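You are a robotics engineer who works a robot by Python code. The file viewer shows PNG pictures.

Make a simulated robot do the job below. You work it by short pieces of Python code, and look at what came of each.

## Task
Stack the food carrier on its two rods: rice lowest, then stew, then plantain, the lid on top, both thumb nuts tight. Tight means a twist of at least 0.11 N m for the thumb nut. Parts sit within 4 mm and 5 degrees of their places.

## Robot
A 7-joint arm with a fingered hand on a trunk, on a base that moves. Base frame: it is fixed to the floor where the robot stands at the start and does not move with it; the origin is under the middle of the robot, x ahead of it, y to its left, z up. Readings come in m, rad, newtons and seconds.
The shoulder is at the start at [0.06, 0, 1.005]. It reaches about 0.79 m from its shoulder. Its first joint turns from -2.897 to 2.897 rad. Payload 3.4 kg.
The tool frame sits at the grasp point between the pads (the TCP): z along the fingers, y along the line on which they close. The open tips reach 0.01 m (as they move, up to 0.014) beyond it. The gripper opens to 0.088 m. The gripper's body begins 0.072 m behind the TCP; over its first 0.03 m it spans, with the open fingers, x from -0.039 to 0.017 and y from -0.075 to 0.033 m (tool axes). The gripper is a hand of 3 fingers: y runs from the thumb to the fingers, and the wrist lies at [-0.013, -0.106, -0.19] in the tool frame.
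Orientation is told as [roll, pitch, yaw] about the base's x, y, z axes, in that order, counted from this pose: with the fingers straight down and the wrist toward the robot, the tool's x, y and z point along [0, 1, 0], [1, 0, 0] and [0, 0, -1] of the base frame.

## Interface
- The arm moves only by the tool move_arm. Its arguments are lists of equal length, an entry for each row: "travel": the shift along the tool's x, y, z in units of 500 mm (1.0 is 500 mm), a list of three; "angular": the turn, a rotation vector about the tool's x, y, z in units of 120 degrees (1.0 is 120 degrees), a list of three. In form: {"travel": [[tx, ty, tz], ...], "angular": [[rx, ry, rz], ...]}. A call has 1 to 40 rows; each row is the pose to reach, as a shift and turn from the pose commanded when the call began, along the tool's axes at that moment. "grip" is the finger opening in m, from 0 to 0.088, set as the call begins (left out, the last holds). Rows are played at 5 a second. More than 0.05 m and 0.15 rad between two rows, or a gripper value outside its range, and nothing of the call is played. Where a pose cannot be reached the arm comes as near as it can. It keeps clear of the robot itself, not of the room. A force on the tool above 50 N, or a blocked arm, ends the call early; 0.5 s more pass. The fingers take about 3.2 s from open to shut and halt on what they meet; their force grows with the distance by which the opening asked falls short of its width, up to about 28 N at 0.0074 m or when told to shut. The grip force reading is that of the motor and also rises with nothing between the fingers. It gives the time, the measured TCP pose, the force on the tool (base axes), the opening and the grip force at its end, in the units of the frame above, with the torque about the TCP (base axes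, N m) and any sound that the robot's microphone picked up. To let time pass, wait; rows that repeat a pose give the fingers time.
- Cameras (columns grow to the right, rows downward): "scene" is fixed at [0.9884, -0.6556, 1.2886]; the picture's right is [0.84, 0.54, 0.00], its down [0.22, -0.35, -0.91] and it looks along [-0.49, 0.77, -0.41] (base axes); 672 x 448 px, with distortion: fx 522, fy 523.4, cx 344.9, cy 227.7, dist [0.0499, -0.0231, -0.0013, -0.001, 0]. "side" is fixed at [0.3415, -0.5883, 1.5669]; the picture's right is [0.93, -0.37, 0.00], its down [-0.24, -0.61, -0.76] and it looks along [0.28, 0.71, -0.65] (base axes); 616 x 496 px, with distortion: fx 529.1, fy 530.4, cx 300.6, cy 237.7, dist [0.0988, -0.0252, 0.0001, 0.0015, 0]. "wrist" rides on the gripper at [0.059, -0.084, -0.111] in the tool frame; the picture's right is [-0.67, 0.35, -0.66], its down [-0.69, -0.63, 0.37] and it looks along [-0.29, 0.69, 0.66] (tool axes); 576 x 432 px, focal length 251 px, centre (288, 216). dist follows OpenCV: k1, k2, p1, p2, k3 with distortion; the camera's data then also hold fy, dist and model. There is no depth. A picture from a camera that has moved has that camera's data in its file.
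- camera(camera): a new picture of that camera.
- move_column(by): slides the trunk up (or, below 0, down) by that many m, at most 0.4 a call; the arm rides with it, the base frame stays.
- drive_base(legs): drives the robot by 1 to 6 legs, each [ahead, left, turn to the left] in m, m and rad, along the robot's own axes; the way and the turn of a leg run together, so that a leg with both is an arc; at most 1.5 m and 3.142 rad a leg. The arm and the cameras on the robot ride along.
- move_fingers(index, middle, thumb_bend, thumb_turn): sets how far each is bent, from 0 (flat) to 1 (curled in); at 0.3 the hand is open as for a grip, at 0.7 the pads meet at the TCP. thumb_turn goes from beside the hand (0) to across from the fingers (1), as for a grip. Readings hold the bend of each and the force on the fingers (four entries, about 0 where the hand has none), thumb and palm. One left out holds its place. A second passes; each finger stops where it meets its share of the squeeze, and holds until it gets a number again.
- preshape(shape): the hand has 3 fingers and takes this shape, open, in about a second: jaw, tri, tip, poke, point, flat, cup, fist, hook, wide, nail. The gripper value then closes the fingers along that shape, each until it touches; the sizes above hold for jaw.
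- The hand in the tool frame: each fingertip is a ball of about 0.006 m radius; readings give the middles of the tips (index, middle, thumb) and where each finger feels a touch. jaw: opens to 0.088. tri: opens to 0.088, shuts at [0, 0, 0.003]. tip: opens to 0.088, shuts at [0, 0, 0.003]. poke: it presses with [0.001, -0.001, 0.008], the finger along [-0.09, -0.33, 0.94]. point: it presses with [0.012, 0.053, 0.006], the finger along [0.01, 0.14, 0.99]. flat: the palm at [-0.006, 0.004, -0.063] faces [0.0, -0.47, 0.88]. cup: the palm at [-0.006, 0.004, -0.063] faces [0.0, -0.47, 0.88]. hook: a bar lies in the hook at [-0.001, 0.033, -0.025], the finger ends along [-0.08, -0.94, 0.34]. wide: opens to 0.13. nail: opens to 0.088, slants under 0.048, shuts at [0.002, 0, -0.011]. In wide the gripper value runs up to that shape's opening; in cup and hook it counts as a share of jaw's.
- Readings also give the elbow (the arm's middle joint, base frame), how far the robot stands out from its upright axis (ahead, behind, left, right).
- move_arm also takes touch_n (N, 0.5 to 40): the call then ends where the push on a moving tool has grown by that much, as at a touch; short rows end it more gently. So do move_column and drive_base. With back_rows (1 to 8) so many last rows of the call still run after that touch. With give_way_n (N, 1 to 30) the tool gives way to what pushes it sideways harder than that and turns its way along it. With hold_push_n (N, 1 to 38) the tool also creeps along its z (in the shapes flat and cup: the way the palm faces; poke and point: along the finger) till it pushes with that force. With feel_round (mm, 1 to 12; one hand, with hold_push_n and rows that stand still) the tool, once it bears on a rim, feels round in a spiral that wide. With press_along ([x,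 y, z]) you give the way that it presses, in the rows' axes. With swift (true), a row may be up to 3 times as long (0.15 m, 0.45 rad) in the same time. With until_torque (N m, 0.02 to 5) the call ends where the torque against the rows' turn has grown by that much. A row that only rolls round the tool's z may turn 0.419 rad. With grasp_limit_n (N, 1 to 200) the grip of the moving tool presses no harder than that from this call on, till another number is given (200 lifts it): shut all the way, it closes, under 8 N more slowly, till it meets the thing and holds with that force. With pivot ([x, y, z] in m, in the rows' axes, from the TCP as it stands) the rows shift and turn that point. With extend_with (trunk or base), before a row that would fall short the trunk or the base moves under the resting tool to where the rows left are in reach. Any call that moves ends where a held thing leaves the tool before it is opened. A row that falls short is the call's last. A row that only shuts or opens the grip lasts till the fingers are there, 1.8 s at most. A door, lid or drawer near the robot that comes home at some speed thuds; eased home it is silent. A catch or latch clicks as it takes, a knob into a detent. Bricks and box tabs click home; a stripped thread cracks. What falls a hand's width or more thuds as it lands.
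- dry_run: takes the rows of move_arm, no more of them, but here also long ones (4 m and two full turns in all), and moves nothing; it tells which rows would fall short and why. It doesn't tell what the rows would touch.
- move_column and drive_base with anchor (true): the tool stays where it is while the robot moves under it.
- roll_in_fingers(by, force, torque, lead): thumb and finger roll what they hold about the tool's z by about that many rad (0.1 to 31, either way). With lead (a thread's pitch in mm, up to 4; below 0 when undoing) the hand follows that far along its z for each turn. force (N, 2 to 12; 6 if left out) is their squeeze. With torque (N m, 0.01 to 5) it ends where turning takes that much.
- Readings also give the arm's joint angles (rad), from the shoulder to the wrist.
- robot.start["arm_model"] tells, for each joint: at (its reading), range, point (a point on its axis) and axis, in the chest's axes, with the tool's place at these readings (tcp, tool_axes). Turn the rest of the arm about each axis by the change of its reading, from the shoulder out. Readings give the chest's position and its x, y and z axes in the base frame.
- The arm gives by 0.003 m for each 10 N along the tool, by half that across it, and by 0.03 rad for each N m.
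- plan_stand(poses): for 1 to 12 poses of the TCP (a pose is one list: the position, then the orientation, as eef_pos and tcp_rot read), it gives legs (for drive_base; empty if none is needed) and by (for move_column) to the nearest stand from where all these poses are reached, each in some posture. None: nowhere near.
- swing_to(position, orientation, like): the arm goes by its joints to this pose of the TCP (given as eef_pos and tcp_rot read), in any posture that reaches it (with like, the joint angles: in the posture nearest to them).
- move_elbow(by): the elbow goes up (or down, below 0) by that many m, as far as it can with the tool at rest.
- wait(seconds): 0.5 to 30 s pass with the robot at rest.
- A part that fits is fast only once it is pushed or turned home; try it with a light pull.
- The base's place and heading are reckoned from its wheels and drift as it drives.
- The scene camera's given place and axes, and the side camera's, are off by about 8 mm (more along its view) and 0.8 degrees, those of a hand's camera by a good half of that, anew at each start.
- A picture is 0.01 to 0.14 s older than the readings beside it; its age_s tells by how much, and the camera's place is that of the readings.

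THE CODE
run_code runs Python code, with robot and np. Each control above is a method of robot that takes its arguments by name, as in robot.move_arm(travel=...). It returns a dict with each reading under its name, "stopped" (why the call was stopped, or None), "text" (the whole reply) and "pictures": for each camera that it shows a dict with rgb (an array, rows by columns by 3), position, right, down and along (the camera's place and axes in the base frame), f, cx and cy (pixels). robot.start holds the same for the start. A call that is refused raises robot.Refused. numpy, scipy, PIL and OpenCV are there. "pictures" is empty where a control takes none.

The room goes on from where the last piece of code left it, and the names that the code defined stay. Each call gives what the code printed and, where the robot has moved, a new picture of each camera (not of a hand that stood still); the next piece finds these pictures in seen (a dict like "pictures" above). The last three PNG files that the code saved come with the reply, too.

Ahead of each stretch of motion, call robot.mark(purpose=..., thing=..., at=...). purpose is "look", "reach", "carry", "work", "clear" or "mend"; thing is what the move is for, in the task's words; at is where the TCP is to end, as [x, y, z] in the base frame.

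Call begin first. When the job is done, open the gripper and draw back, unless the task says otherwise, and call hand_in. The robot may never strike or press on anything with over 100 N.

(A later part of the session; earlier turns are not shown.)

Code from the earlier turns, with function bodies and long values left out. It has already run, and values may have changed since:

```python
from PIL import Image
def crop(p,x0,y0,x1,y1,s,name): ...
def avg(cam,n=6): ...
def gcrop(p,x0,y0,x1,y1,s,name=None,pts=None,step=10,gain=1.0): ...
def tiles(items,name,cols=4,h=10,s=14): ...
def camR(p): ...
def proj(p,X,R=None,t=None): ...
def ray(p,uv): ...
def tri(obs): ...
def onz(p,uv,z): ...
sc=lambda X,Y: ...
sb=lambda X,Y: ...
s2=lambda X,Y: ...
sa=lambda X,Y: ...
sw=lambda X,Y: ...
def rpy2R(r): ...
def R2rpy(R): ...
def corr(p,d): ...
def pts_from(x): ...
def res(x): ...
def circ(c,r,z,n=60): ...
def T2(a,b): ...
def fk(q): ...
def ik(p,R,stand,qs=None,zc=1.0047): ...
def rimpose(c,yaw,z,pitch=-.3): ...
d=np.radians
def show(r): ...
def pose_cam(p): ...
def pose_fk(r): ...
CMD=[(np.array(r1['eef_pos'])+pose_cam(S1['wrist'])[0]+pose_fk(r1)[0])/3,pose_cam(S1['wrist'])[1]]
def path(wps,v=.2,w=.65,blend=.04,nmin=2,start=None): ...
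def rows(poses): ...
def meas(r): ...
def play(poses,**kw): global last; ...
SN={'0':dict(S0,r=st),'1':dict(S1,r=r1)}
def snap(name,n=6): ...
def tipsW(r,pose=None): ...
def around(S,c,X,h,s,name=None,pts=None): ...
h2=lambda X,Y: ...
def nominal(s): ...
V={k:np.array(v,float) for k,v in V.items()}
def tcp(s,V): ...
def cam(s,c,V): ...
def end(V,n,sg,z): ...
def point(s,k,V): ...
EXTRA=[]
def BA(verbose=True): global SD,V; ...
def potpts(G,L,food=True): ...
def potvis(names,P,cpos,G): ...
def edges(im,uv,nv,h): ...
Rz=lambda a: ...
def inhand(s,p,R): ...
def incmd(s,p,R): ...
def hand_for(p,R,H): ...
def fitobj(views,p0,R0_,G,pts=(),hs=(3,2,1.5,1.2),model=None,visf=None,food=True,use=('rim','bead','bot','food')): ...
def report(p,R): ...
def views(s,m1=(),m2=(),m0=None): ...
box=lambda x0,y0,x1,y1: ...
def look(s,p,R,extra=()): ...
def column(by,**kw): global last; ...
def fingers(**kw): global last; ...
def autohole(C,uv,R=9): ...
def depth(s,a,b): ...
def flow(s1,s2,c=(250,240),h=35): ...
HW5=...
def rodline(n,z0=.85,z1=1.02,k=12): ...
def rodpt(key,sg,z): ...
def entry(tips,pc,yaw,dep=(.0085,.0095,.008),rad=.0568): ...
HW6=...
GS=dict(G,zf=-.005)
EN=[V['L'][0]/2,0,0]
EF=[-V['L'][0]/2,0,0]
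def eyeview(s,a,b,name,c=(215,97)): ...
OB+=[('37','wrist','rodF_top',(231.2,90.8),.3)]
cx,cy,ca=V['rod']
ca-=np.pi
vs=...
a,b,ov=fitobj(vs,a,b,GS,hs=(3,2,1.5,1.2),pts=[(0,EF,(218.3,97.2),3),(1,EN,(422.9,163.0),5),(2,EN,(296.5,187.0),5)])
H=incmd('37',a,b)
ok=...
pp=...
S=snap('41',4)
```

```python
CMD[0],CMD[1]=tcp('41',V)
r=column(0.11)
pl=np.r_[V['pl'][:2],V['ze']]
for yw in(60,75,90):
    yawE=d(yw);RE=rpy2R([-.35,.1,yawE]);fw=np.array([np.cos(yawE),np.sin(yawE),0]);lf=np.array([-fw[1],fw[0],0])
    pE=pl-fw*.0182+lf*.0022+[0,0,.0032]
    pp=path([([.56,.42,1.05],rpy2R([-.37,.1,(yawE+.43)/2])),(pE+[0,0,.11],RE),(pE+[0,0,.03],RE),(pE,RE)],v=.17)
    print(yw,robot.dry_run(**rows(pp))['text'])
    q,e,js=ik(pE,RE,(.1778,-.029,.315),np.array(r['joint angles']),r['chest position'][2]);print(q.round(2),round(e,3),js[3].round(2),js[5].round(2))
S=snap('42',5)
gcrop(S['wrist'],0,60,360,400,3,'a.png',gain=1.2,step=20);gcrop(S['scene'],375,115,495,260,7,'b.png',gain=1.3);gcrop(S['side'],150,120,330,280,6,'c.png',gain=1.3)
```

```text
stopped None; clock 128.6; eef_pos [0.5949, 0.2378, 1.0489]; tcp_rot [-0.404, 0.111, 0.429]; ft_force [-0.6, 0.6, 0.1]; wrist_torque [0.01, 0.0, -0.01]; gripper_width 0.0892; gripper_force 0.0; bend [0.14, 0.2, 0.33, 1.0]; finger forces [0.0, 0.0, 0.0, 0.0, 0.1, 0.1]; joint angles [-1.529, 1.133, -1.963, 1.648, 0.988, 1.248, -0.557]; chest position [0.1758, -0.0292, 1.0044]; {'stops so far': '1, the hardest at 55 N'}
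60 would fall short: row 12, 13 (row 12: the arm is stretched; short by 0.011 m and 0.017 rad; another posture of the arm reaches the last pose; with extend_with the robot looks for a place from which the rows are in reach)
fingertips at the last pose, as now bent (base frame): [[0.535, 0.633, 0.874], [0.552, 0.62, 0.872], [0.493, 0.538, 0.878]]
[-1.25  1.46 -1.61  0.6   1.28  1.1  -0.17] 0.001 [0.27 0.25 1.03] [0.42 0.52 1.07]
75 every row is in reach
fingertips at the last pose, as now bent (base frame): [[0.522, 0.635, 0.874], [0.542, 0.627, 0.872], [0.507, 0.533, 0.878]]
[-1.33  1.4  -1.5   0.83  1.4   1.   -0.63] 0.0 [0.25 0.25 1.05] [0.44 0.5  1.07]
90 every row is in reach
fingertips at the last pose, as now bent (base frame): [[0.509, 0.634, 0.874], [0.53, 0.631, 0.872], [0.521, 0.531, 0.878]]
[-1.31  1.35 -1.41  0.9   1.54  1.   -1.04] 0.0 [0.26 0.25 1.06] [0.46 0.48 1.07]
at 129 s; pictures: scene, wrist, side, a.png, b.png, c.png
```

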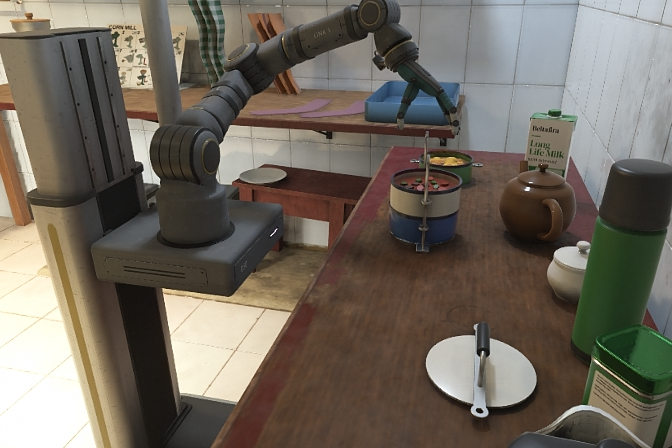

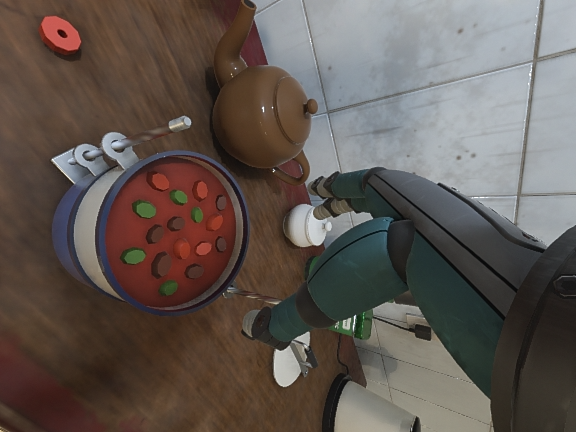

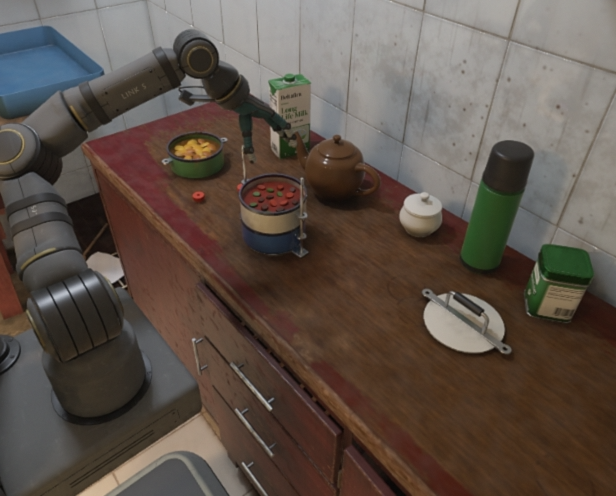

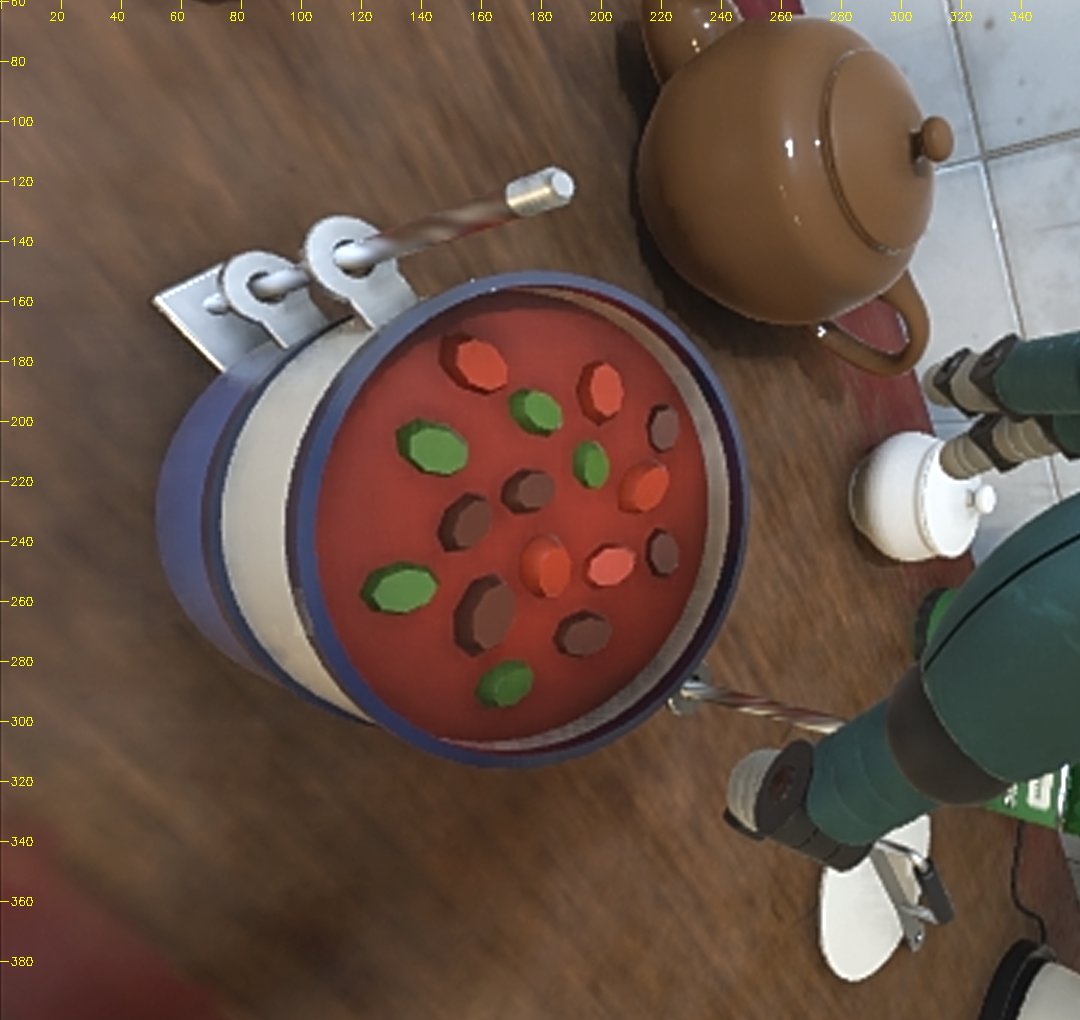

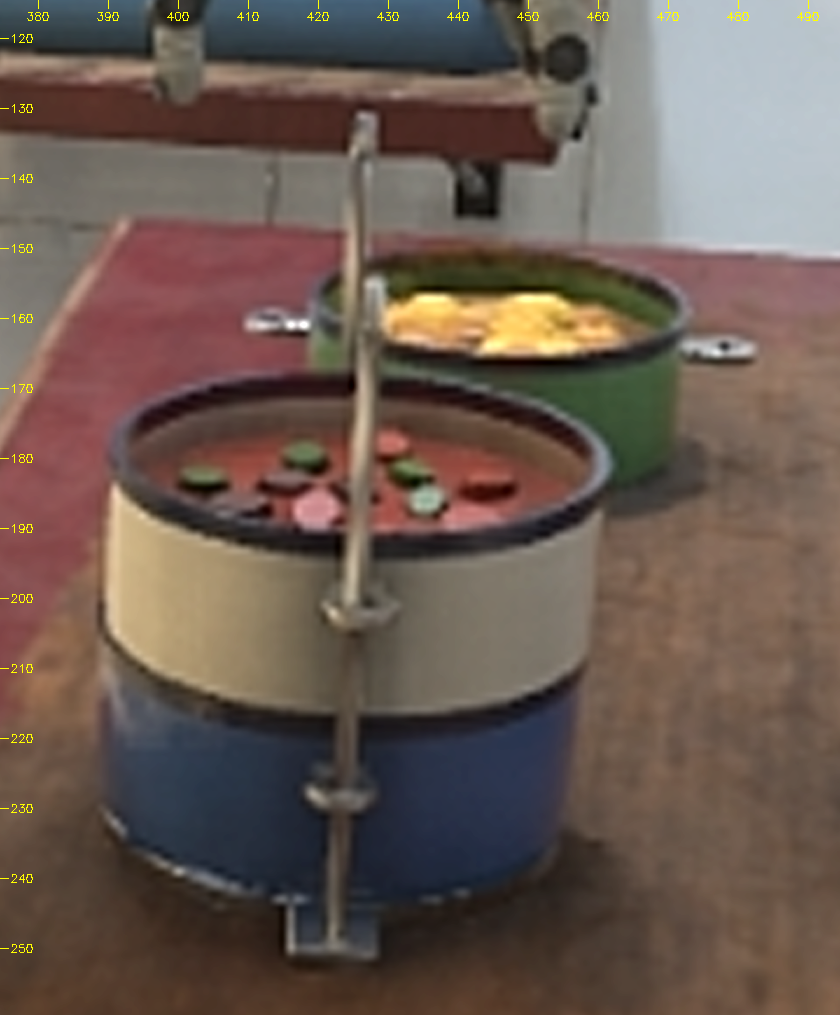

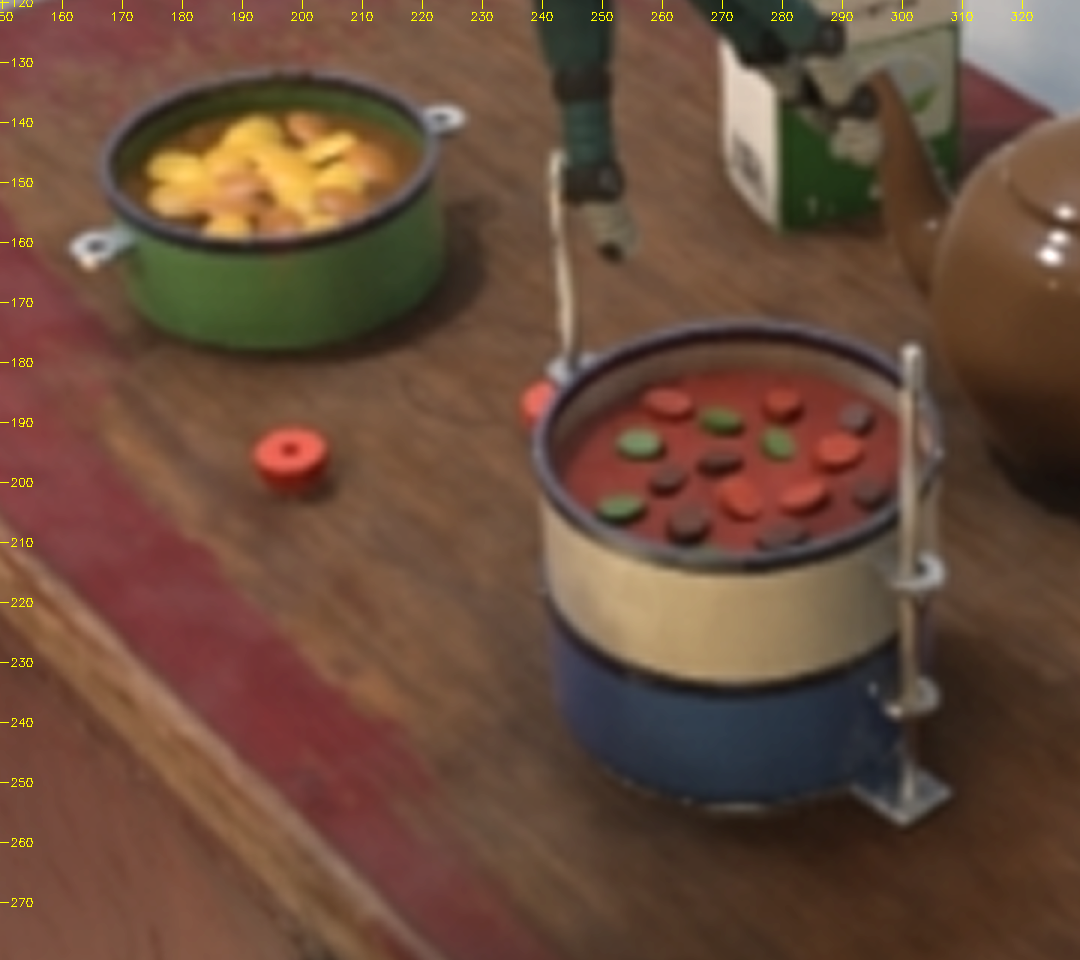

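```python
S=SN['42']
tiles([(S['wrist'],187,121.3),(S['wrist'],71,160.5),(S['scene'],428,154.9),(S['scene'],426.8,131.5),(S['scene'],422.3,248.5),(S['side'],301.5,178.1),(S['side'],301,251.5)],'a.png',cols=4,h=10,s=14)
Image.fromarray(S['wrist']['rgb']).resize((1152,864)).save('b.png')
Image.fromarray(S['side']['rgb']).resize((1232,992)).save('c.png')
print([o for o in OB if o[0] in('28','34') and isinstance(o[2],str)])
```

```text
[('28', 'wrist', 'rodF_top', (219.6, 139.5), 0.4), ('28', 'wrist', 'rodF_bot', (64.7, 191.2), 0.7), ('28', 'scene', 'rodN_top', (423.7, 153.9), 0.25), ('28', 'scene', 'rodF_top', (429.4, 131.0), 0.3), ('28', 'scene', 'rodN_bot', (418.3, 246.4), 0.4), ('28', 'side', 'rodN_top', (296.6, 178.6), 0.25), ('28', 'side', 'rodN_bot', (296.5, 251.8), 0.4), ('34', 'wrist', 'rodF_top', (194.7, 109.7), 0.4), ('34', 'wrist', 'rodF_bot', (80.3, 164.2), 0.7), ('34', 'scene', 'rodN_top', (423.7, 153.9), 0.3)]
at 129 s; pictures: a.png, b.png, c.png
```

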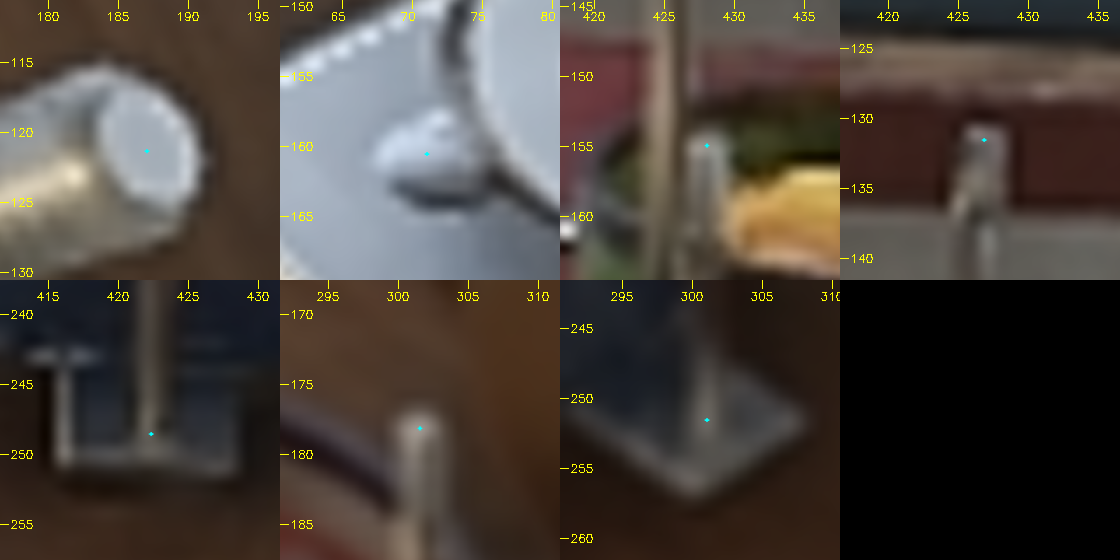

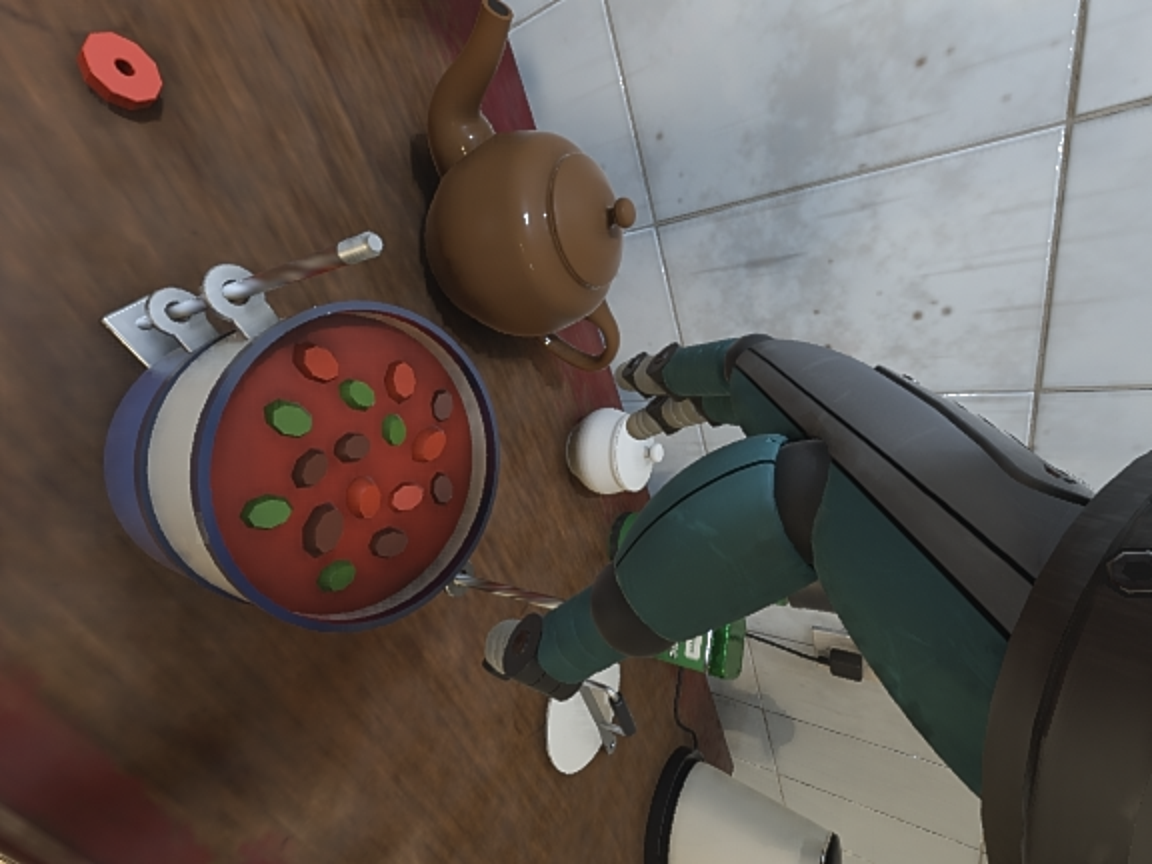

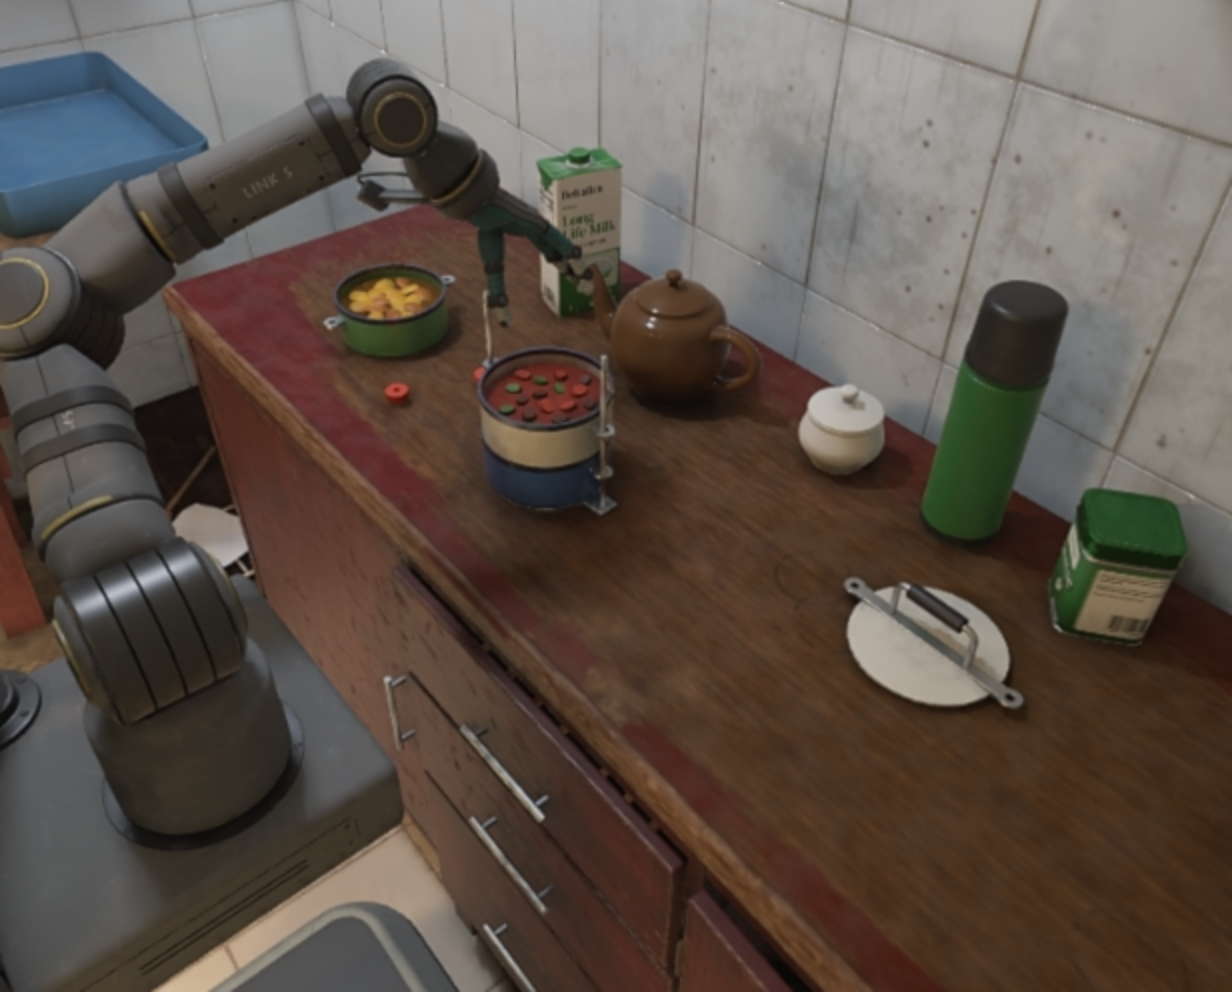

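```python
def freeze_rod(key):
    V[key]=V['rod'].copy()
    for i,o in enumerate(OB):
        if isinstance(o[2],str) and o[2].startswith('rod'):
            OB[i]=(o[0],o[1],rodpt(key,-1 if o[2][3]=='N' else 1,'zt' if o[2].endswith('top') else 'zb'),o[3],o[4])
freeze_rod('rodB')
OB+= [('42','wrist','rodF_top',(187.1,121.2),.4),('42','wrist','rodF_bot',(70.8,161),.8),('42','scene','rodN_top',(427.9,154.9),.25),('42','scene','rodF_top',(426.8,131.4),.3),('42','scene','rodN_bot',(422.2,249.3),.5),('42','side','rodN_top',(301.5,178.1),.25),('42','side','rodN_bot',(301,251.3),.4)]
print(len(EXTRA))
BA(False);cx,cy,ca=V['rod'];ca-=np.pi;print(V['rod'],SD['rod']*1000,np.degrees(ca),V['pl'],SD['pl']*1000,V['zt'])
print(CMD[0],R2rpy(CMD[1]),tcp('42',V)[0],R2rpy(tcp('42',V)[1]))
for s in ['26','27','28','29','30','31','32','33','34','35','36','37','38','39','40','41','42']:
    if s in SN:
        r=SN[s]['r'];print(s,r['clock'],np.round(r['eef_pos'],4),np.round(r['tcp_rot'],3),r.get('bend'),r.get('finger forces'),np.round(r['fingertips'],4).tolist())
```

```text
0
chi2 79.07858650596755 348
  big ('42', 'scene', 'rodN_bot') [-0.01 -1.48]
[0.6079 0.2473 2.0039] [0.4325 0.4657 3.5995] -65.18289042169974 [0.518  0.585  0.3253] [0.7497 1.2073 7.5589] [1.0205]
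[0.5949 0.2366 1.0505] [-0.403   0.1073  0.429 ] [0.5949 0.2367 1.0493] [-0.4031  0.1117  0.4285]
26 87.6 [0.5899 0.2502 1.031 ] [-0.355  0.094  0.165] [0.08, 0.11, 0.33, 1.0] [8.2, 12.1, 0.1, 0.1, 19.1, 0.0] [[0.0051, 0.0733, -0.0132], [-0.0109, 0.0764, -0.0042], [0.0022, -0.0401, 0.0037]]
27 89.6 [0.5907 0.2493 1.0165] [-0.355  0.099  0.173] [0.08, 0.11, 0.33, 1.0] [8.7, 12.2, 0.1, 0.1, 19.3, 0.0] [[0.0051, 0.0733, -0.0132], [-0.0109, 0.0764, -0.0042], [0.0034, -0.0408, 0.0037]]
28 91.0 [0.5924 0.252  1.0101] [-0.362  0.048  0.165] [0.11, 0.05, 0.05, 0.93] [0.1, 0.1, 0.0, 0.0, 0.0, 0.0] [[0.0162, 0.0708, -0.0103], [-0.0009, 0.083, -0.0129], [0.0102, -0.0642, -0.0048]]
29 98.5 [ 0.6702 -0.209   0.9037] [-0.362  0.121  0.259] [0.1, 0.13, 0.33, 1.0] [0.0, 0.0, 0.0, 0.0, 0.1, 0.0] [[0.0078, 0.0713, -0.0093], [-0.0089, 0.0739, -0.0041], [-0.0009, -0.039, 0.0028]]
30 102.2 [ 0.6716 -0.2093  0.8794] [-0.343  0.093  0.252] [0.1, 0.14, 0.32, 0.97] [4.6, 13.3, 0.0, 0.0, 17.5, 0.0] [[0.0076, 0.0707, -0.0104], [-0.0088, 0.0723, -0.0015], [0.0049, -0.0443, 0.003]]
31 103.6 [ 0.6696 -0.2104  0.8803] [-0.342  0.11   0.255] [0.09, 0.14, 0.32, 0.9] [9.6, 9.7, 0.0, 0.0, 18.8, 0.1] [[0.0079, 0.0717, -0.0114], [-0.0076, 0.0723, -0.0036], [0.0095, -0.043, 0.0022]]
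32 105.3 [ 0.6738 -0.2084  0.896 ] [-0.345  0.099  0.251] [0.08, 0.15, 0.32, 0.91] [9.5, 12.6, 0.1, 0.1, 22.0, 0.0] [[0.0093, 0.0727, -0.0119], [-0.008, 0.0718, -0.0032], [0.0184, -0.0424, 0.0012]]
33 106.3 [ 0.6738 -0.2086  0.8959] [-0.345  0.099  0.251] [0.08, 0.14, 0.32, 0.91] [9.8, 12.5, 0.0, 0.1, 22.0, 0.0] [[0.0093, 0.0727, -0.0119], [-0.008, 0.0718, -0.0032], [0.0184, -0.0424, 0.0012]]
34 113.5 [0.5966 0.2378 1.0406] [-0.357  0.1    0.441] [0.08, 0.14, 0.32, 0.91] [10.0, 12.2, 0.0, 0.0, 22.1, 0.0] [[0.0093, 0.0727, -0.0119], [-0.008, 0.0718, -0.0032], [0.0187, -0.0424, 0.0014]]
35 115.6 [0.5934 0.2361 1.0213] [-0.362  0.113  0.439] [0.08, 0.14, 0.32, 0.91] [10.0, 12.3, 0.1, 0.0, 22.1, 0.0] [[0.0089, 0.0732, -0.0121], [-0.008, 0.0718, -0.0032], [0.0198, -0.041, 0.0017]]
36 117.7 [0.5961 0.2381 1.0139] [-0.352  0.116  0.431] [0.08, 0.14, 0.32, 0.91] [11.2, 11.3, 0.0, 0.1, 22.0, 0.0] [[0.0089, 0.0732, -0.0121], [-0.008, 0.0718, -0.0032], [0.0198, -0.041, 0.0017]]
37 118.6 [0.5948 0.2372 1.0136] [-0.354  0.115  0.432] [0.08, 0.14, 0.32, 0.91] [9.3, 12.6, 0.0, 0.1, 22.0, 0.0] [[0.0089, 0.0732, -0.0121], [-0.008, 0.0718, -0.0032], [0.0198, -0.0419, 0.0014]]
38 120.9 [0.5952 0.2366 1.003 ] [-0.405  0.114  0.429] [0.08, 0.14, 0.32, 0.91] [10.3, 12.2, 0.1, 0.0, 21.7, 0.0] [[0.0089, 0.0732, -0.0121], [-0.008, 0.0718, -0.0032], [0.0198, -0.0419, 0.0014]]
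40 124.7 [0.5957 0.2371 0.9414] [-0.4    0.12   0.426] [0.08, 0.14, 0.32, 0.91] [9.3, 13.2, 0.0, 0.0, 24.0, 0.1] [[0.0089, 0.0732, -0.0121], [-0.008, 0.0718, -0.0032], [0.0198, -0.0419, 0.0014]]
41 126.7 [0.5947 0.2373 0.9401] [-0.403  0.107  0.429] [0.14, 0.19, 0.33, 1.0] [0.1, 2.1, 0.1, 0.0, 0.1, 0.1] [[0.0072, 0.0655, -0.0074], [-0.0117, 0.0641, 0.0012], [-0.0025, -0.036, 0.0021]]
42 128.6 [0.5949 0.2378 1.0489] [-0.404  0.111  0.429] [0.14, 0.2, 0.33, 1.0] [0.0, 0.0, 0.0, 0.0, 0.1, 0.1] [[0.0077, 0.0674, -0.0071], [-0.0119, 0.0637, 0.0018], [-0.0019, -0.036, 0.0038]]
at 129 s; pictures: none, as the robot has not moved
```

```python
OB[:]=[o for o in OB if o[:3]!=('42','scene','rodN_bot')]
pc=np.r_[V['pl'][:2],V['ze']]
for yd in (90,100,105):
    yaw=d(yd);fw=np.array([np.cos(yaw),np.sin(yaw),0]);lf=np.array([-fw[1],fw[0],0])
    RE=rpy2R([-.35,.1,yaw]);pE=pc-fw*.0182+lf*.0022+[0,0,.0032]
    wps=[((.575,.32,1.075),rpy2R([-.38,.1,d(45)])),((.535,.50,1.03),rpy2R([-.35,.1,yaw-.15])),(pE+[0,0,.075],RE),(pE+[0,0,.028],RE)]
    P=path(wps,v=.2,w=.65)
    r=robot.dry_run(**rows(P));print(yd,len(P),r['text'][:300])
    Rc=rpy2R([-.35,.1,yaw+ca-V['pl'][2]])
    P2=[w for w in wps]+[(pE,RE),(pE+[0,0,.1],RE),((.545,.45,1.09),rpy2R([-.35,.1,yaw-.5])),((.59,.24,1.09),Rc),((.59,.24,.99),Rc)]
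    r=robot.dry_run(**rows(P2));print('   ',r['text'][:300])
```

```text
90 14 every row is in reach
fingertips at the last pose, as now bent (base frame): [[0.509, 0.634, 0.902], [0.53, 0.631, 0.9], [0.52, 0.531, 0.906]]
    every row is in reach
fingertips at the last pose, as now bent (base frame): [[0.656, 0.256, 0.986], [0.655, 0.235, 0.985], [0.555, 0.234, 0.99]]
100 16 every row is in reach
fingertips at the last pose, as now bent (base frame): [[0.501, 0.631, 0.902], [0.522, 0.632, 0.9], [0.53, 0.532, 0.906]]
    every row is in reach
fingertips at the last pose, as now bent (base frame): [[0.653, 0.267, 0.986], [0.655, 0.246, 0.985], [0.557, 0.228, 0.99]]
105 16 every row is in reach
fingertips at the last pose, as now bent (base frame): [[0.497, 0.63, 0.902], [0.518, 0.632, 0.9], [0.534, 0.533, 0.906]]
    every row is in reach
fingertips at the last pose, as now bent (base frame): [[0.65, 0.273, 0.986], [0.655, 0.252, 0.985], [0.558, 0.225, 0.99]]
at 129 s; pictures: scene, wrist, side
```

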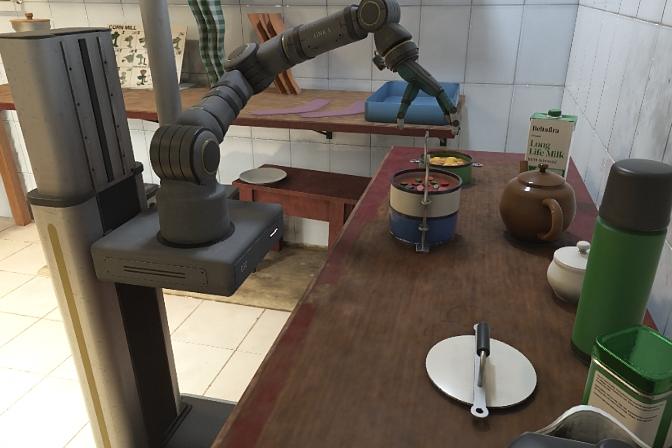

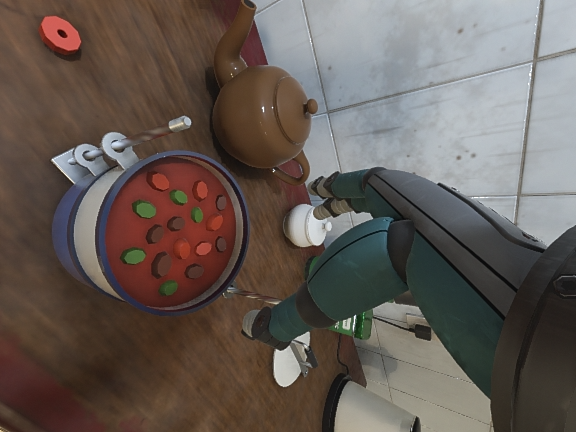

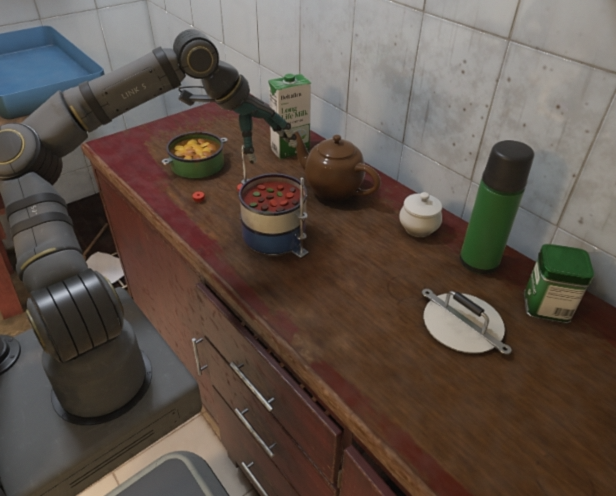

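```python
yaw=d(100);fw=np.array([np.cos(yaw),np.sin(yaw),0]);lf=np.array([-fw[1],fw[0],0])
RE=rpy2R([-.35,.1,yaw]);pE=pc-fw*.0182+lf*.0022+[0,0,.0032]
robot.mark(purpose='reach',thing='plantain pot',at=pE.tolist())
fingers(index=0.10,middle=0.13,thumb_bend=0.6,thumb_turn=1.0)
wps=[((.575,.32,1.08),rpy2R([-.38,.1,d(45)])),((.535,.50,1.04),rpy2R([-.35,.1,yaw-.15])),(pE+[0,0,.075],RE),(pE+[0,0,.028],RE)]
r=play(path(wps,v=.2,w=.65));snap('43');print(r['fingertips'])
```

```text
stopped None; clock 129.8; eef_pos [0.596, 0.2373, 1.0508]; tcp_rot [-0.404, 0.111, 0.429]; ft_force [-0.1, 0.0, 1.0]; wrist_torque [0.02, -0.03, -0.05]; gripper_width 0.0836; gripper_force 0.0; bend [0.09, 0.13, 0.33, 1.0]; finger forces [0.1, 0.1, 0.0, 0.1, 0.1, 0.0]; joint angles [-1.527, 1.133, -1.965, 1.646, 0.986, 1.25, -0.557]; chest position [0.1758, -0.0292, 1.0042]; {'mean force': [-0.12, -0.05, -0.05], 'stops so far': '1, the hardest at 55 N'}
[[0.0085, 0.0725, -0.0116], [-0.0091, 0.0739, -0.0029], [-0.001, -0.0259, 0.0038]]
stopped None; clock 133.5; eef_pos [0.524, 0.5671, 0.905]; tcp_rot [-0.35, 0.103, 1.741]; ft_force [-0.7, 0.8, 0.5]; wrist_torque [0.0, 0.0, -0.01]; gripper_width 0.0855; gripper_force 0.0; bend [0.09, 0.13, 0.33, 1.0]; finger forces [0.0, 0.0, 0.1, 0.0, 0.0, 0.1]; joint angles [-1.21, 1.243, -1.274, 0.82, 1.471, 1.045, -1.215]; chest position [0.1759, -0.0289, 1.0039]; {"joints allow a turn about the tool's z of": [1.571, -0.175], 'stops so far': '1, the hardest at 55 N'}
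cmd [0.519  0.5667 0.9065] [-0.35    0.1     1.7453] fk [0.521  0.5667 0.9054] 
[[0.0085, 0.0725, -0.0116], [-0.0091, 0.0739, -0.0029], [-0.0014, -0.0275, 0.0037]]
at 134 s; pictures: scene, wrist, side
```

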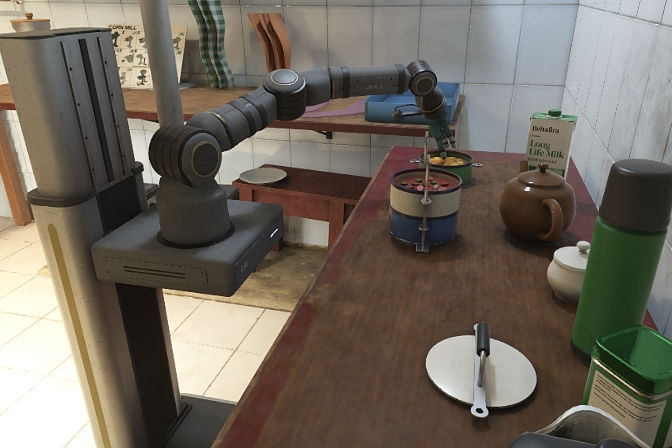

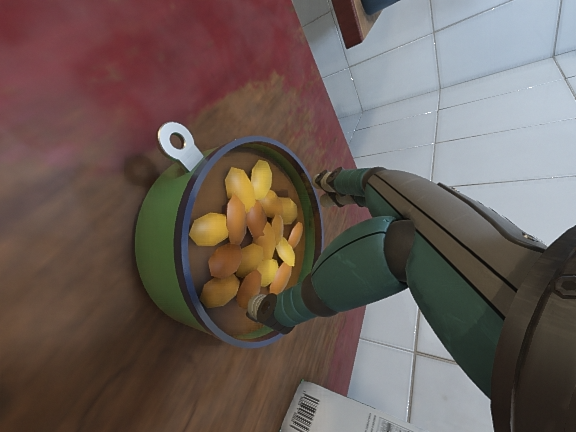

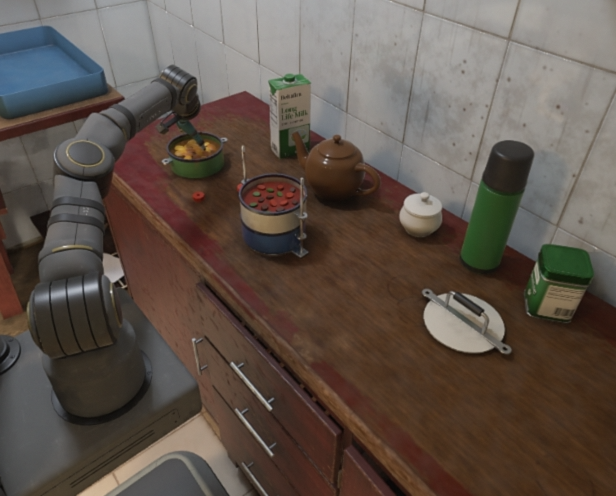

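```python
vs=views('43',[box(425,100,460,168),box(385,165,465,250)],[box(150,60,205,150)],[HW5])
a,b,ov=fitobj(vs,pc,Rz(V['pl'][2]),GS,hs=(6,3,2,1.5))
gcrop(vs[0][0],120,100,360,360,4,'a.png',pts=ov[0],step=20)
gcrop(vs[1][0],405,135,495,200,10,'b.png',pts=ov[1])
gcrop(vs[2][0],150,110,240,190,10,'c.png',pts=ov[2])
depth('43',a,b);print(tcp('43',V)[0],R2rpy(tcp('43',V)[1]))
```

```text
n [71, 52, 128] med 0.15 p [0.518  0.5844 0.8757] rpy deg [-0.71  0.03 42.74] pt res []
in hand [0.0107 0.0209 0.0254] [ 15.3116  13.5869 -56.172 ] tip depth [np.float64(-18.2), np.float64(-15.8), np.float64(-16.5)] touch depth []
[0.5224 0.567  0.9052] [-0.3497  0.1041  1.7416]
at 134 s; pictures: a.png, b.png, c.png
```

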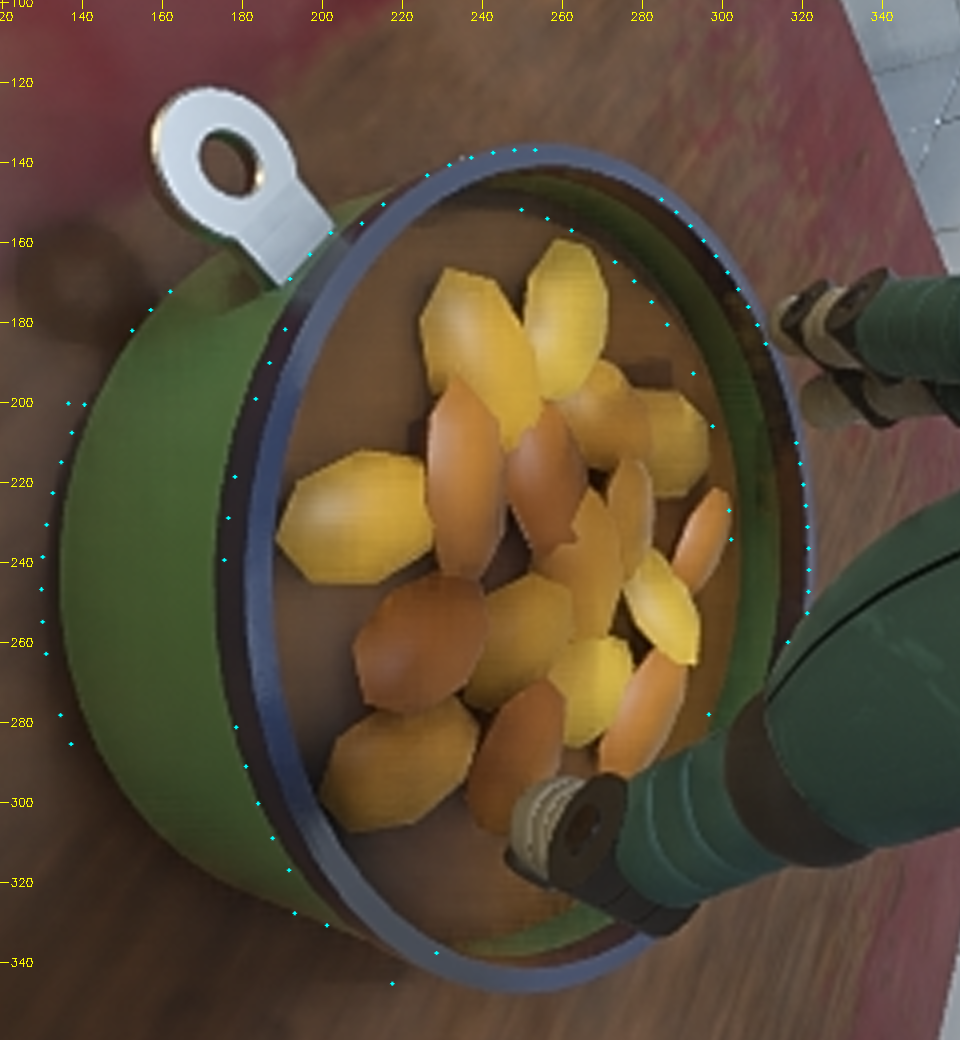

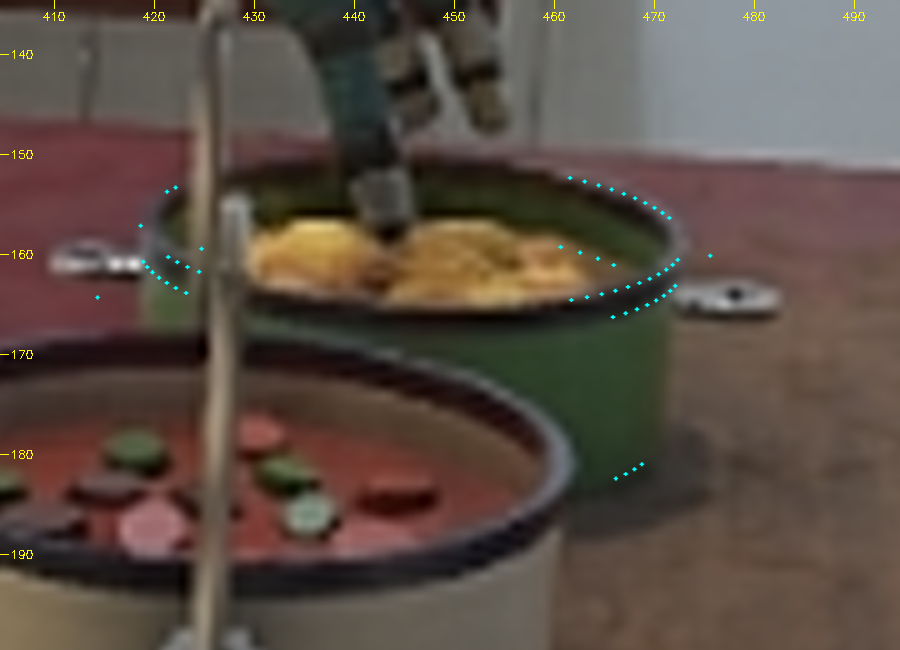

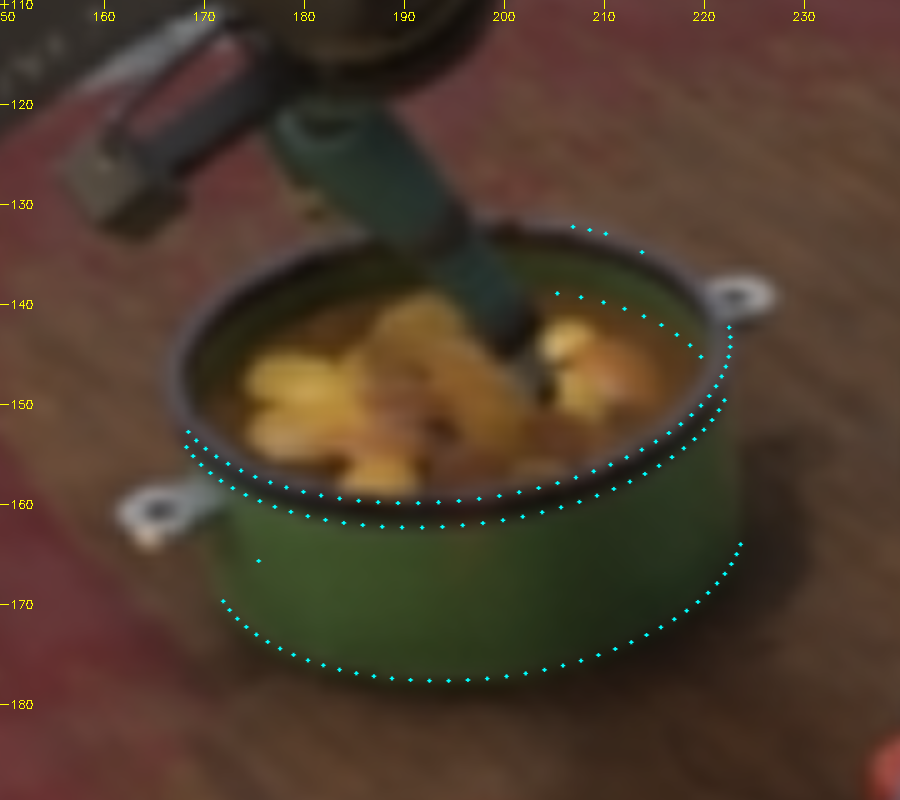

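```python
print(proj(vs[0][0],point('43','pl1',V)),proj(vs[1][0],np.array([point('43','pl1',V),point('43','pl2',V)])),proj(vs[2][0],np.array([point('43','pl1',V),point('43','pl2',V)])))
e=onz(vs[0][0],(176.8,140),V['ze'][0]);print(e,point('43','pl1',V))
a,b,ov=fitobj(vs[:1],pc+e-point('43','pl1',V),Rz(V['pl'][2]),GS,hs=(4,2,1.5),pts=[(0,EF,(176.8,140),1)])
gcrop(vs[0][0],120,100,360,360,4,'a.png',pts=np.vstack([ov[0],proj(vs[0][0],np.array([point('43','tip%d'%i,V) for i in range(3)]))]),step=20)
T=np.array([point('43','tip%d'%i,V) for i in range(3)])
gcrop(vs[1][0],405,125,495,190,10,'b.png',pts=proj(vs[1][0],T))
depth('43',a,b)
print(pose_cam(SN['43']['wrist'])[0],R2rpy(pose_cam(SN['43']['wrist'])[1]),SN['43']['r']['text'])
```

```text
[172.2076 142.4615] [[413.0699 160.3148]
 [478.3589 164.2387]] [[165.586  160.7054]
 [223.2484 139.0326]]
[0.4388 0.5615 0.8753] [0.4392 0.5584 0.8753]
n [116] med 0.12 p [0.5178 0.588  0.8745] rpy deg [-0.55  0.69 18.62] pt res [[0.17, 0.17]]
in hand [0.0107 0.0246 0.0263] [  8.5491  19.5577 -80.5999] tip depth [np.float64(-19.2), np.float64(-17.1), np.float64(-17.7)] touch depth []
[0.5222 0.5671 0.9054] [-0.3482  0.1062  1.7412] clock: 133.5
eef_pos: [0.524, 0.5671, 0.905]
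tcp_rot: [-0.35, 0.103, 1.741]
ft_force: [-0.7, 0.8, 0.5]
wrist_torque: [0.0, 0.0, -0.01]
gripper_width: 0.0855
gripper_force: 0.0
shape: fingers
bend: [0.09, 0.13, 0.33, 1.0]
finger forces: [0.0, 0.0, 0.1, 0.0, 0.0, 0.1]
fingertips: [[0.0085, 0.0725, -0.0116], [-0.0091, 0.0739, -0.0029], [-0.0014, -0.0275, 0.0037]]
joint angles: [-1.21, 1.243, -1.274, 0.82, 1.471, 1.045, -1.215]
elbow: [0.2797, 0.2361, 1.079]
joints allow a turn about the tool's z of: [1.571, -0.175]
trunk travel left (down, up): [-0.478, 0.112]
robot x, y, heading: [0.1783, -0.0308, 0.315]
stands out: [0.538, 0.271, 0.542, 0.276]
chest position: [0.1759, -0.0289, 1.0039]
chest axes: [[0.9507, 0.31, 0.0002], [-0.31, 0.9507, -0.0014], [-0.0006, 0.0013, 1.0]]
stops so far: 1, the hardest at 55 N
at 134 s; pictures: a.png, b.png
```

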